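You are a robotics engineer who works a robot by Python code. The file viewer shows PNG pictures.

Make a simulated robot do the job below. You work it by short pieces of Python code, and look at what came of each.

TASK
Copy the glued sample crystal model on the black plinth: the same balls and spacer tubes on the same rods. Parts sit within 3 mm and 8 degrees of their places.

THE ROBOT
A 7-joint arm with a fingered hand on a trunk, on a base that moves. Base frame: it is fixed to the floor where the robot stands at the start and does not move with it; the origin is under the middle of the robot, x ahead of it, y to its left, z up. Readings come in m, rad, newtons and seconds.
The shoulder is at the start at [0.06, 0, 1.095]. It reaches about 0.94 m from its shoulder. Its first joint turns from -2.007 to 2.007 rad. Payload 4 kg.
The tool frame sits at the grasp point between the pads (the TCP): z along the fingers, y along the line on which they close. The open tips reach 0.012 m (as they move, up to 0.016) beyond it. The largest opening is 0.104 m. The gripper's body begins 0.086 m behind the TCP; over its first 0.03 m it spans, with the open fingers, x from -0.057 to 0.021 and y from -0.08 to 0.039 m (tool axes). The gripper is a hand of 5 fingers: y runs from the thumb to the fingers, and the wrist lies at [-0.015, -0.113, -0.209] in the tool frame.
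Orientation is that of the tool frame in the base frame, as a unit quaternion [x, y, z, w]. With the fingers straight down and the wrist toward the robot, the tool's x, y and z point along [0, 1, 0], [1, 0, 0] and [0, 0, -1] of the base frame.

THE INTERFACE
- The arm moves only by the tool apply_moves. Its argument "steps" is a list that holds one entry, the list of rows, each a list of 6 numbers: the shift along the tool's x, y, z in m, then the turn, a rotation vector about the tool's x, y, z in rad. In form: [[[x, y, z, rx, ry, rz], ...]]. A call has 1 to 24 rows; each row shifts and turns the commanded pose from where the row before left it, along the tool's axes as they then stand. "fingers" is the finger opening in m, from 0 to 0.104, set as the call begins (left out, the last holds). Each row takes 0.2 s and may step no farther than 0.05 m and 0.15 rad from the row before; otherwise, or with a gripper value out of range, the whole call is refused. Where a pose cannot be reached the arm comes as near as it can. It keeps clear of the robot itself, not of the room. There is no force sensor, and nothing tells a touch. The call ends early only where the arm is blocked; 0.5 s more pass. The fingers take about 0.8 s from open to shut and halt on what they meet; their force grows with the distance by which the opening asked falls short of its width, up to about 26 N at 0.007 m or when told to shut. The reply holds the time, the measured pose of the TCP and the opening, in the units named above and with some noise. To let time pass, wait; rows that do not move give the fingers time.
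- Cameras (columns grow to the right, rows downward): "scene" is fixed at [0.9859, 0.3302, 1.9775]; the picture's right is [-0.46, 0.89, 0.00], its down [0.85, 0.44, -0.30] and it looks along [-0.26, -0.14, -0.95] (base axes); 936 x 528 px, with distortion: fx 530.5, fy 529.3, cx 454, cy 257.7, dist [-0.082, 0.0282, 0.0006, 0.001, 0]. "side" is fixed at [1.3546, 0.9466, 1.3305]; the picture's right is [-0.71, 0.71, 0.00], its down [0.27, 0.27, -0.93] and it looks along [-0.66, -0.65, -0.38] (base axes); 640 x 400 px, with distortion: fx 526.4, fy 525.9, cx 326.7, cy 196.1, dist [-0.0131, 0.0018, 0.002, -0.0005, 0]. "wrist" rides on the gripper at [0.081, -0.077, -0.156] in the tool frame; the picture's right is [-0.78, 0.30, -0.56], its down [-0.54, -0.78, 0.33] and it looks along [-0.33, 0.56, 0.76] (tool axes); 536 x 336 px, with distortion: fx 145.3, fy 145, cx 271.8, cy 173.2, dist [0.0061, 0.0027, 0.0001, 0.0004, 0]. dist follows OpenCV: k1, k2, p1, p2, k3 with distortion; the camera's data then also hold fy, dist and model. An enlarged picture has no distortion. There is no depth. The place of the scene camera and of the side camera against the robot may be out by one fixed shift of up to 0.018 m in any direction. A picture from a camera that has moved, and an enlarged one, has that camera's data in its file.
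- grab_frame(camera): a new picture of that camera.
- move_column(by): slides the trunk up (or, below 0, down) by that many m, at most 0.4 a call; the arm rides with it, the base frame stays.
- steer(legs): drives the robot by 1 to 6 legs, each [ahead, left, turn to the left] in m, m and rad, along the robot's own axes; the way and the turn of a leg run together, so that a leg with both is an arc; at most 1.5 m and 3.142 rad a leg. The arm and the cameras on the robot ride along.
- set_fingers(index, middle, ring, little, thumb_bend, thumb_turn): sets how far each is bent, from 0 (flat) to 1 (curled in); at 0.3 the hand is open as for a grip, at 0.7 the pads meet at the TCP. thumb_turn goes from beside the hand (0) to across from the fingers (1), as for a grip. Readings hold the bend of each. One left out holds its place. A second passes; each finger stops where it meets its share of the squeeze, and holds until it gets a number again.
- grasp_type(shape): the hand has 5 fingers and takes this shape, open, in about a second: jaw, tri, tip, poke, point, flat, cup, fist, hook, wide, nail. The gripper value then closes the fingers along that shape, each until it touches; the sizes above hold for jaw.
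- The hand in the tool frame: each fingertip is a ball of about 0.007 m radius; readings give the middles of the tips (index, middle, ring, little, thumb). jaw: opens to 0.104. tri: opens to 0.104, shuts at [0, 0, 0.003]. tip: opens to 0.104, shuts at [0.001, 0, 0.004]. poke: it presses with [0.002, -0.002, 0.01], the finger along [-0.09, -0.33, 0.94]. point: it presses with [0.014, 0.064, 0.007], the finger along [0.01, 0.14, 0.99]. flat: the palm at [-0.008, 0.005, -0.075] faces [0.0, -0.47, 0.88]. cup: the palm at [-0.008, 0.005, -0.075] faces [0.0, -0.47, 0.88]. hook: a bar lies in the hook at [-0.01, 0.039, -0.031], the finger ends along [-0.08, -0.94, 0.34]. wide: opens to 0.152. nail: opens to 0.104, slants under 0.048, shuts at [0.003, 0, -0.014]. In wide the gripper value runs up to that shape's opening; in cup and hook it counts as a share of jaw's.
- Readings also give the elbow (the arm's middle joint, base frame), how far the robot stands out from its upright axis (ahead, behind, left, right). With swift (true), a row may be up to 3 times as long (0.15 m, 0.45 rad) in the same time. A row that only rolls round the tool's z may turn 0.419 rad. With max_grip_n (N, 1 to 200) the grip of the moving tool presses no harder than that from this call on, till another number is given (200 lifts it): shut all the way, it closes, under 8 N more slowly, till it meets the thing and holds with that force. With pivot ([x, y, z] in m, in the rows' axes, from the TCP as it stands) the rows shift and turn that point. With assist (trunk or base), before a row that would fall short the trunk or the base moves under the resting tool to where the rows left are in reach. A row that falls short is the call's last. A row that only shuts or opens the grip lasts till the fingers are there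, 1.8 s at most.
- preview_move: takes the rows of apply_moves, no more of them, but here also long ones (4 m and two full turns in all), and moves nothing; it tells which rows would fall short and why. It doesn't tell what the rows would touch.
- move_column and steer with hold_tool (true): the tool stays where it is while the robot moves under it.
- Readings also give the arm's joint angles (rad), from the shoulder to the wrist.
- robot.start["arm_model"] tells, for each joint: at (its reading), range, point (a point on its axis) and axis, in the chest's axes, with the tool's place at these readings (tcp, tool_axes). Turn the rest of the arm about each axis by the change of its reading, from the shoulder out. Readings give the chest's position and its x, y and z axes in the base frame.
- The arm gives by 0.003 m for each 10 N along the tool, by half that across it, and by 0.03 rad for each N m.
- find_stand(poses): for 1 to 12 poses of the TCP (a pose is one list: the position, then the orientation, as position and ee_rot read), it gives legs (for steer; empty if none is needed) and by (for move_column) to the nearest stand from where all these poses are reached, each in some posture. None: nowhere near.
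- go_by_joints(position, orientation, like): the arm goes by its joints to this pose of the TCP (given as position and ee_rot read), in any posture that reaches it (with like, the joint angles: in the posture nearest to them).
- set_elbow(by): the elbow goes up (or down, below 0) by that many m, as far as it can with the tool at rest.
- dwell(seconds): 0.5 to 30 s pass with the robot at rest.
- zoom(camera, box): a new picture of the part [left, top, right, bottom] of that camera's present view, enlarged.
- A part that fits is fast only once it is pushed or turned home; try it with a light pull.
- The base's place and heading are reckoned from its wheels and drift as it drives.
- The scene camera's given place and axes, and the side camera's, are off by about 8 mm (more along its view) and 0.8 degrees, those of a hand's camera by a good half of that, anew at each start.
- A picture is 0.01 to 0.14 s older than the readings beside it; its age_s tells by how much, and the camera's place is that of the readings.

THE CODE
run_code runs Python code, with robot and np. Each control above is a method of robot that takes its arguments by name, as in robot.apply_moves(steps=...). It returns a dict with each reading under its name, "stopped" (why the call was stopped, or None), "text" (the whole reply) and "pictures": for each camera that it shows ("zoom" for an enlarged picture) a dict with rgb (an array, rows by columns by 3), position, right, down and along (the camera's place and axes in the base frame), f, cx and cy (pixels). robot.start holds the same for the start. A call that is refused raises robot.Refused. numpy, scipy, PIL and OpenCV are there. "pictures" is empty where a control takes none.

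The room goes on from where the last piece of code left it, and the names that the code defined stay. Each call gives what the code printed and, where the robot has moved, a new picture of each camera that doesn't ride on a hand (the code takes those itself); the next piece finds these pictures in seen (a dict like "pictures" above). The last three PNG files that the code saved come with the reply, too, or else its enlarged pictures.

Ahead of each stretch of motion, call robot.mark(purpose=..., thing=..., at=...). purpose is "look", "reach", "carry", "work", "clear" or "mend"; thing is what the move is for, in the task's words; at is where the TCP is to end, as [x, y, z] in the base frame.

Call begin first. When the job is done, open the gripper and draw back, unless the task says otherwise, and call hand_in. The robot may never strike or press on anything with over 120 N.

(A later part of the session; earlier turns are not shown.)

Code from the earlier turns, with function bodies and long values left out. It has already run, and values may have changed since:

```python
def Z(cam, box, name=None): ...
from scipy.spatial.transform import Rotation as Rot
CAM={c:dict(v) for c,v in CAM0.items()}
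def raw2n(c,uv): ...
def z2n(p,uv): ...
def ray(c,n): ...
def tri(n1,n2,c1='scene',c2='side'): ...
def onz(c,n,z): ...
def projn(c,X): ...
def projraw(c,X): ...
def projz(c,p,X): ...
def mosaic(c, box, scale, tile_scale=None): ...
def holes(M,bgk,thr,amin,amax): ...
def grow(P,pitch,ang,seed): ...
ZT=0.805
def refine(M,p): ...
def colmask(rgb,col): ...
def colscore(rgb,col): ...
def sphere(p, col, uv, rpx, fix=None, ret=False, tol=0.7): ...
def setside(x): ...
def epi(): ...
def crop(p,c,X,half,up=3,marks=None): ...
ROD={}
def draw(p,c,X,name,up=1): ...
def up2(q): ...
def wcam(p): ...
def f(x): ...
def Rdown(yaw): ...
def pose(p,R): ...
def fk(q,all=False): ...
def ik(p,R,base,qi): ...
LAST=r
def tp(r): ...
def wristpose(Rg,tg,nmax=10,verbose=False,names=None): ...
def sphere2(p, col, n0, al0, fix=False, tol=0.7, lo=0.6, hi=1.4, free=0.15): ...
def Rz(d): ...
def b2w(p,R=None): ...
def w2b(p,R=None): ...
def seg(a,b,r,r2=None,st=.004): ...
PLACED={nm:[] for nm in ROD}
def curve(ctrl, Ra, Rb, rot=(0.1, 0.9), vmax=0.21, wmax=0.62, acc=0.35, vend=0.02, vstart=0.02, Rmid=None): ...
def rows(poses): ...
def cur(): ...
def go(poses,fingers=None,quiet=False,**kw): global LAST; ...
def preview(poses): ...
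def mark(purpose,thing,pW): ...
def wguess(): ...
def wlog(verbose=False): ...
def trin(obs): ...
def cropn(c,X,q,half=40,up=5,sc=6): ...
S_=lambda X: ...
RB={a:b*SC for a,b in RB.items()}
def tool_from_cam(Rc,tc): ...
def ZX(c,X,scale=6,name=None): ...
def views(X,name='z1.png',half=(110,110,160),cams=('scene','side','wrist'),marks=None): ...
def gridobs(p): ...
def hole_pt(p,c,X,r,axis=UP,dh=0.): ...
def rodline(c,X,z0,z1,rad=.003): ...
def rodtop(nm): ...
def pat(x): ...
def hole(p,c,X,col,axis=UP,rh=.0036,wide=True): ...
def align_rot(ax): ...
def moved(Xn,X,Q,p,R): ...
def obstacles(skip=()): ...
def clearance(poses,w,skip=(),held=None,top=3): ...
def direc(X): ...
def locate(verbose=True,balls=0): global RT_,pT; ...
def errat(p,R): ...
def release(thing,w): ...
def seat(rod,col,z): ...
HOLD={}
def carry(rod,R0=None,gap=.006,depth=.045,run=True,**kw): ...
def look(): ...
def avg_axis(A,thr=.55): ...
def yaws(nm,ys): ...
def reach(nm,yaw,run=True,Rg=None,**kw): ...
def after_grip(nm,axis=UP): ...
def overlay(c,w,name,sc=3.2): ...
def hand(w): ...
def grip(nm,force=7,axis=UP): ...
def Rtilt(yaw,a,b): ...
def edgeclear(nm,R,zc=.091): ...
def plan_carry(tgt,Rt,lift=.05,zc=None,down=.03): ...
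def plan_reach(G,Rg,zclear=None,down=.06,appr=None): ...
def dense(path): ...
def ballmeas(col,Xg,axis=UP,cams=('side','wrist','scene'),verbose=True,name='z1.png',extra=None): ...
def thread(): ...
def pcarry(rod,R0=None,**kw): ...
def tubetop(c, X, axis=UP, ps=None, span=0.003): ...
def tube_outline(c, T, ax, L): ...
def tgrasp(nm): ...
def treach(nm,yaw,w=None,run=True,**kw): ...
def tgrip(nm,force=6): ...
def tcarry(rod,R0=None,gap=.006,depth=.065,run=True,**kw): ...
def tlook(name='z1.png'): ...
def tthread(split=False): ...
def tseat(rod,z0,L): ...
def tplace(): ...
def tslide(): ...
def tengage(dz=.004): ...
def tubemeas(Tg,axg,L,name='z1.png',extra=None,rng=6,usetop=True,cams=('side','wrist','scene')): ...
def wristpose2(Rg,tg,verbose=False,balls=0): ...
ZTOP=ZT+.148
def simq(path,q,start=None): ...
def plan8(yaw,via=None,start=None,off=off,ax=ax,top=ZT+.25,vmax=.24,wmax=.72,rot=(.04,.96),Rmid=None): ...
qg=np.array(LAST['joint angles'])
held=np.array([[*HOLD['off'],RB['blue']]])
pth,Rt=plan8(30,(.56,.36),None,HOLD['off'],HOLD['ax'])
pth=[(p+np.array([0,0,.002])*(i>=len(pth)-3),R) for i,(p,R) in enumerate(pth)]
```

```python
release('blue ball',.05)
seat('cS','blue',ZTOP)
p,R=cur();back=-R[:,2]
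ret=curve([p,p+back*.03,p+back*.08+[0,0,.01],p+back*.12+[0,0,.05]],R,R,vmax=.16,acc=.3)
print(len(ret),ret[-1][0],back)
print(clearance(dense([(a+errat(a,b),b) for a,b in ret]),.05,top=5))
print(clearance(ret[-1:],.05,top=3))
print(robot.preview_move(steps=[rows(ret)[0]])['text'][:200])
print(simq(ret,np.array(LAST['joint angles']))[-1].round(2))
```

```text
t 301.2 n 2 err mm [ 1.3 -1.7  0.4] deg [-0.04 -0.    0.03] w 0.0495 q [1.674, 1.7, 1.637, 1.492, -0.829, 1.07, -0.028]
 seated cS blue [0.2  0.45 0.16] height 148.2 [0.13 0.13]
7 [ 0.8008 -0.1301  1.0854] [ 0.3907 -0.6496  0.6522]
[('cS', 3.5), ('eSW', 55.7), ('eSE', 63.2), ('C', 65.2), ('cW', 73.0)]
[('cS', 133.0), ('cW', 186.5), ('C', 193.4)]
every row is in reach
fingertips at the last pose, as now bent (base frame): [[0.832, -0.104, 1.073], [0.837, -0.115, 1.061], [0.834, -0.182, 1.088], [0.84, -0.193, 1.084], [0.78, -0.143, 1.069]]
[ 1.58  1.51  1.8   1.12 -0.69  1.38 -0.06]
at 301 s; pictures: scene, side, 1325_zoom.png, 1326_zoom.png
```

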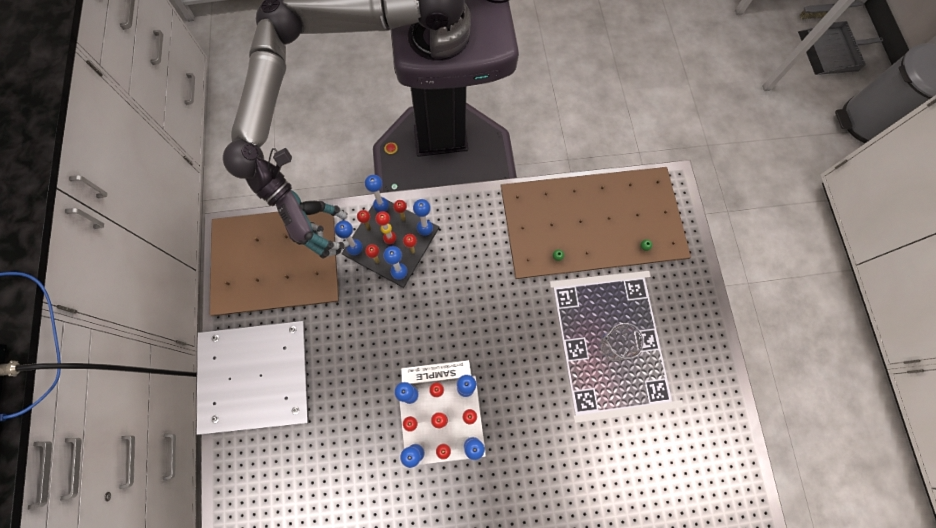

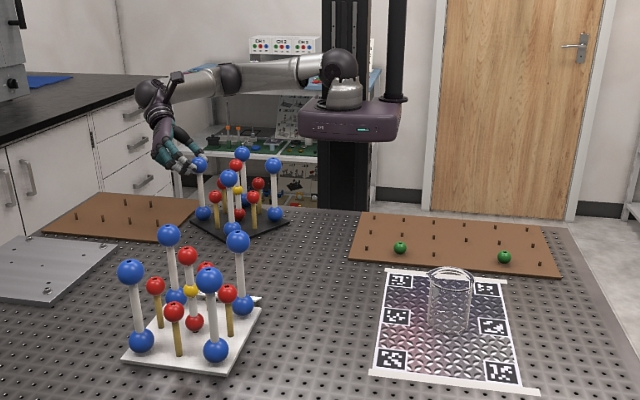

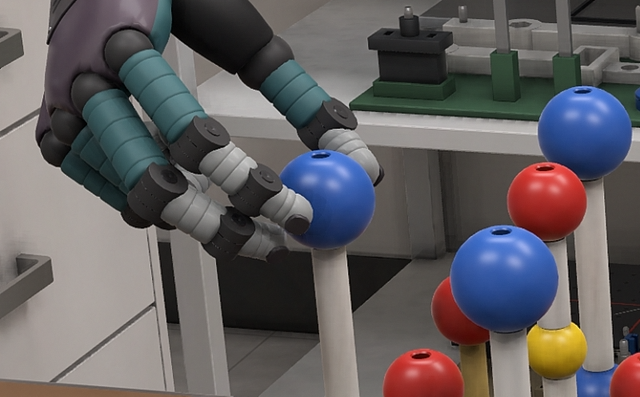

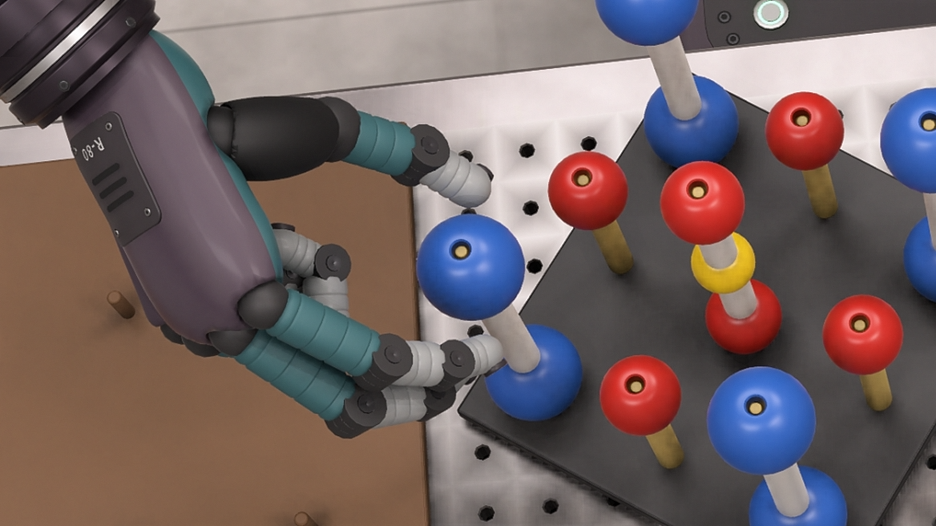

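```python
print(clearance(dense([(a+errat(a,b),b) for a,b in ret]),.08,top=3))
mark('clear','blue ball',ret[-1][0]);go(ret,fingers=.08)
from PIL import Image
a=robot.zoom(camera='side',box=[165,135,315,250])['pictures']['zoom']['rgb']
b=robot.zoom(camera='side',box=[95,215,285,385])['pictures']['zoom']['rgb']
c=robot.zoom(camera='scene',box=[310,165,470,295])['pictures']['zoom']['rgb']
d=robot.zoom(camera='scene',box=[360,350,520,480])['pictures']['zoom']['rgb']
def row(ims,h=620):
    return np.hstack([np.array(Image.fromarray(i).resize((int(i.shape[1]*h/i.shape[0]),h),Image.LANCZOS)) for i in ims])
Image.fromarray(row([a,b])).save('f1.png');Image.fromarray(row([c,d])).save('f2.png')
w=robot.grab_frame(camera='wrist')['pictures']['wrist']['rgb'];Image.fromarray(w).resize((1072,672),Image.LANCZOS).save('f3.png')
print(PLACED)
```

```text
[('cS', 18.2), ('eSW', 53.1), ('cW', 62.5)]
t 303.1 n 7 err mm [ 1.9 -2.8  2.6] deg [-0.32  0.03  0.01] w 0.0807 q [1.574, 1.508, 1.801, 1.105, -0.693, 1.395, -0.059]
{'cW': [('blue', 0.8330000000000001, 0.8330000000000001, 0.01868424), ('tube', 0.8560000000000001, 0.9297000000000001, 0.0065), ('blue', 0.9530000000000001, 0.9530000000000001, 0.01868424)], 'cS': [('blue', 0.8330000000000001, 0.8330000000000001, 0.01868424), ('tube', 0.8560000000000001, 0.9297000000000001, 0.0065), ('blue', 0.9530000000000001, 0.9530000000000001, 0.01868424)], 'cN': [('blue', 0.8330000000000001, 0.8330000000000001, 0.01868424), ('tube', 0.8560000000000001, 0.9297000000000001, 0.0065), ('blue', 0.9530000000000001, 0.9530000000000001, 0.01868424)], 'cE': [('blue', 0.8330000000000001, 0.8330000000000001, 0.01868424), ('tube', 0.8560000000000001, 0.9297000000000001, 0.0065), ('blue', 0.9530000000000001, 0.9530000000000001, 0.01868424)], 'C': [('red', 0.8332,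 0.8332, 0.014660880000000001), ('tube', 0.8520000000000001, 0.8776, 0.0065), ('yellow', 0.893, 0.893, 0.01172464), ('tube', 0.9088, 0.9344, 0.0065), ('red', 0.9530000000000001, 0.9530000000000001, 0.014660880000000001)], 'eSW': [('red', 0.8934000000000001, 0.8934000000000001, 0.014660880000000001)], 'eNW': [('red', 0.893, 0.893, 0.014660880000000001)], 'eSE': [('red', 0.893, 0.893, 0.014660880000000001)], 'eNE': [('red', 0.893, 0.893, 0.014660880000000001)]}
at 303 s; pictures: scene, side, f1.png, f3.png
```

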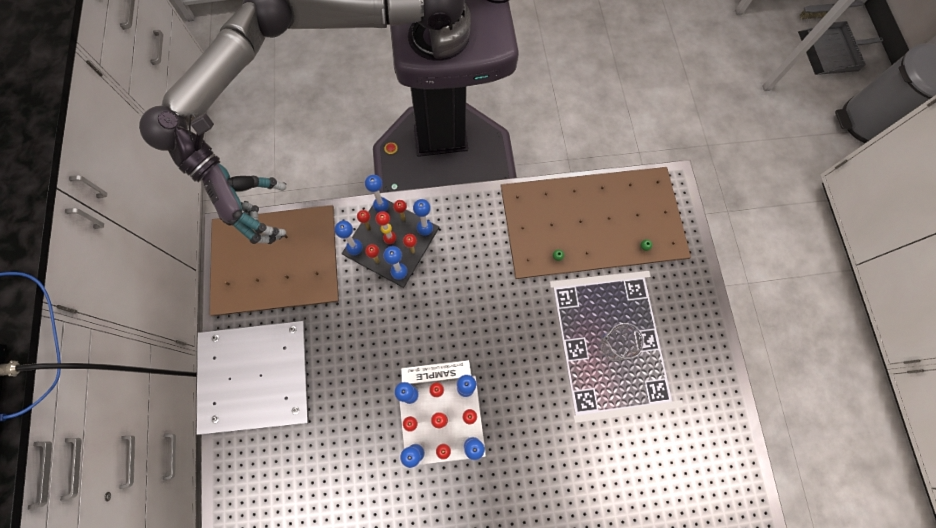

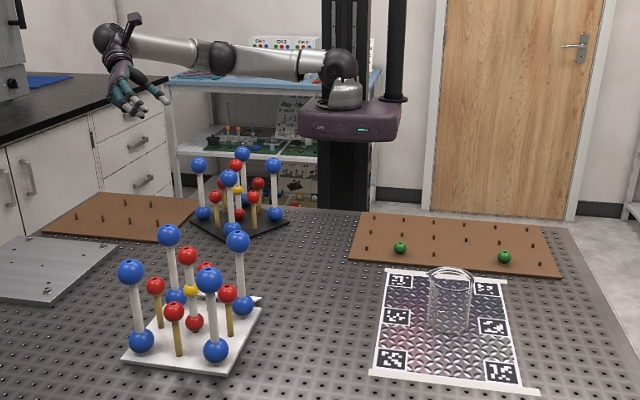

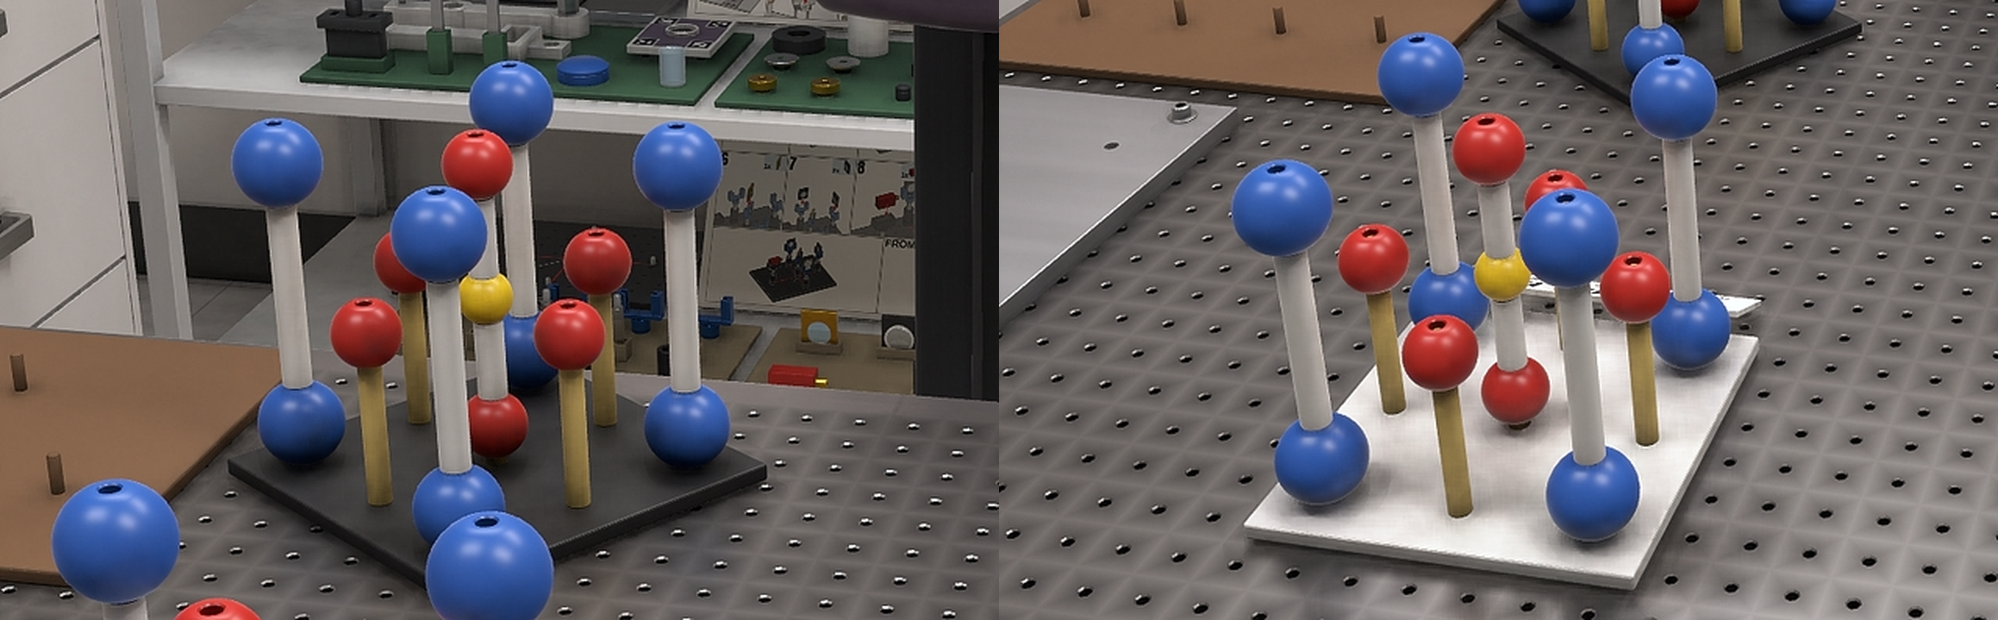

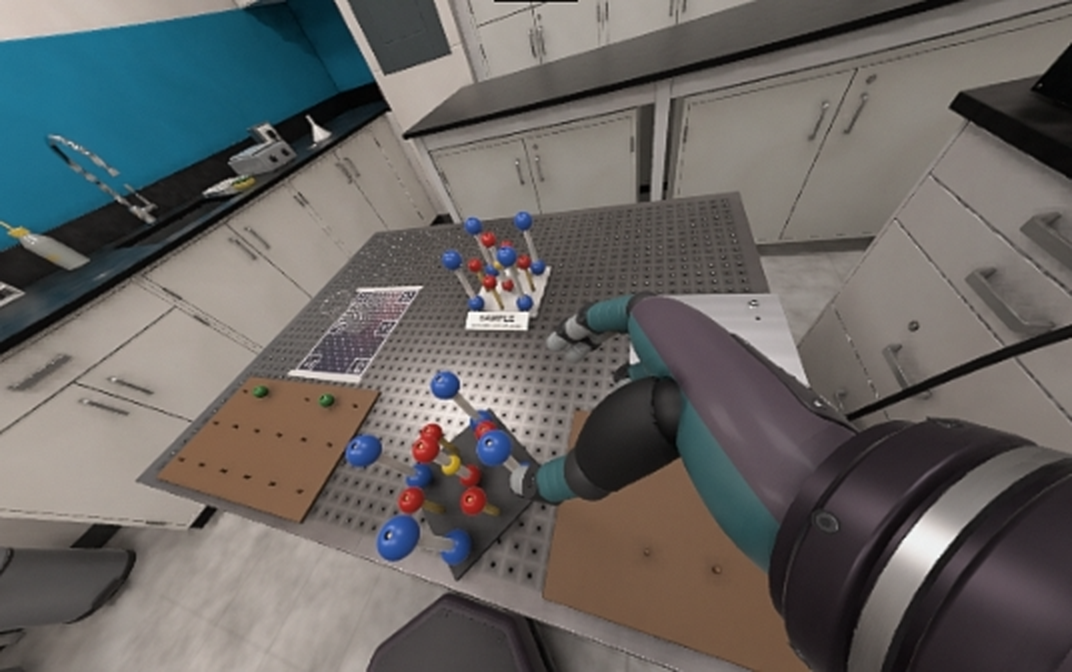

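```python
for rod,L in PLACED.items():
    for col,z,_,_ in L:
        if col=='tube': continue
        Xg=np.r_[ROD[rod][:2],z];o=[]
        for cn in('side','scene'):
            try:
                p=ZX(cn,Xg);s=sphere2(p,col,projn(cn,Xg)[0],np.arcsin(RB[col]/np.linalg.norm(Xg-CAM[cn]['t'])),fix=True)
            except Exception as e: s=None
            if s and s['k']>25: o.append((cn,s['n'],s['k']))
        if len(o)==2:
            Xs,e=trin([x[:2] for x in o]);print(rod,col,'h %.1f'%((Xs[2]-ZT)*1e3),'off',((Xs-Xg)*1e3).round(1),[x[2] for x in o])
        else: print(rod,col,'partly hidden',[(x[0],x[2]) for x in o])
Image.fromarray(row([c,d])).save('g1.png')
```

```text
cW blue h 27.3 off [-0.3 -0.5 -0.7] [27, 134]
cW blue h 147.8 off [-0.5 -0.3 -0.2] [160, 180]
cS blue h 27.7 off [-0.  -0.1 -0.3] [139, 158]
cS blue h 148.1 off [0.3 0.4 0.1] [180, 180]
cN blue h 27.9 off [-0.2 -0.4 -0.1] [140, 157]
cN blue h 147.9 off [-0.3  0.2 -0.1] [179, 180]
cE blue h 28.1 off [0.  0.1 0.1] [100, 157]
cE blue h 148.0 off [-0.2 -0.  -0. ] [175, 180]
C red h 27.9 off [ 0.4  0.3 -0.3] [107, 149]
C yellow h 87.7 off [ 0.1 -0.4 -0.3] [130, 143]
C red h 147.8 off [-0.1 -0.  -0.2] [163, 180]
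eSW red h 87.6 off [ 0.1 -0.1 -0.8] [89, 180]
eNW red h 87.8 off [-0.1 -0.4 -0.2] [180, 180]
eSE red h 87.7 off [-0.1 -0.3 -0.3] [180, 180]
eNE red h 87.9 off [ 0.1  0.1 -0.1] [180, 180]
at 303 s; pictures: none, as the robot has not moved
```

Request:
hand_in()

```text
Handed in.
```

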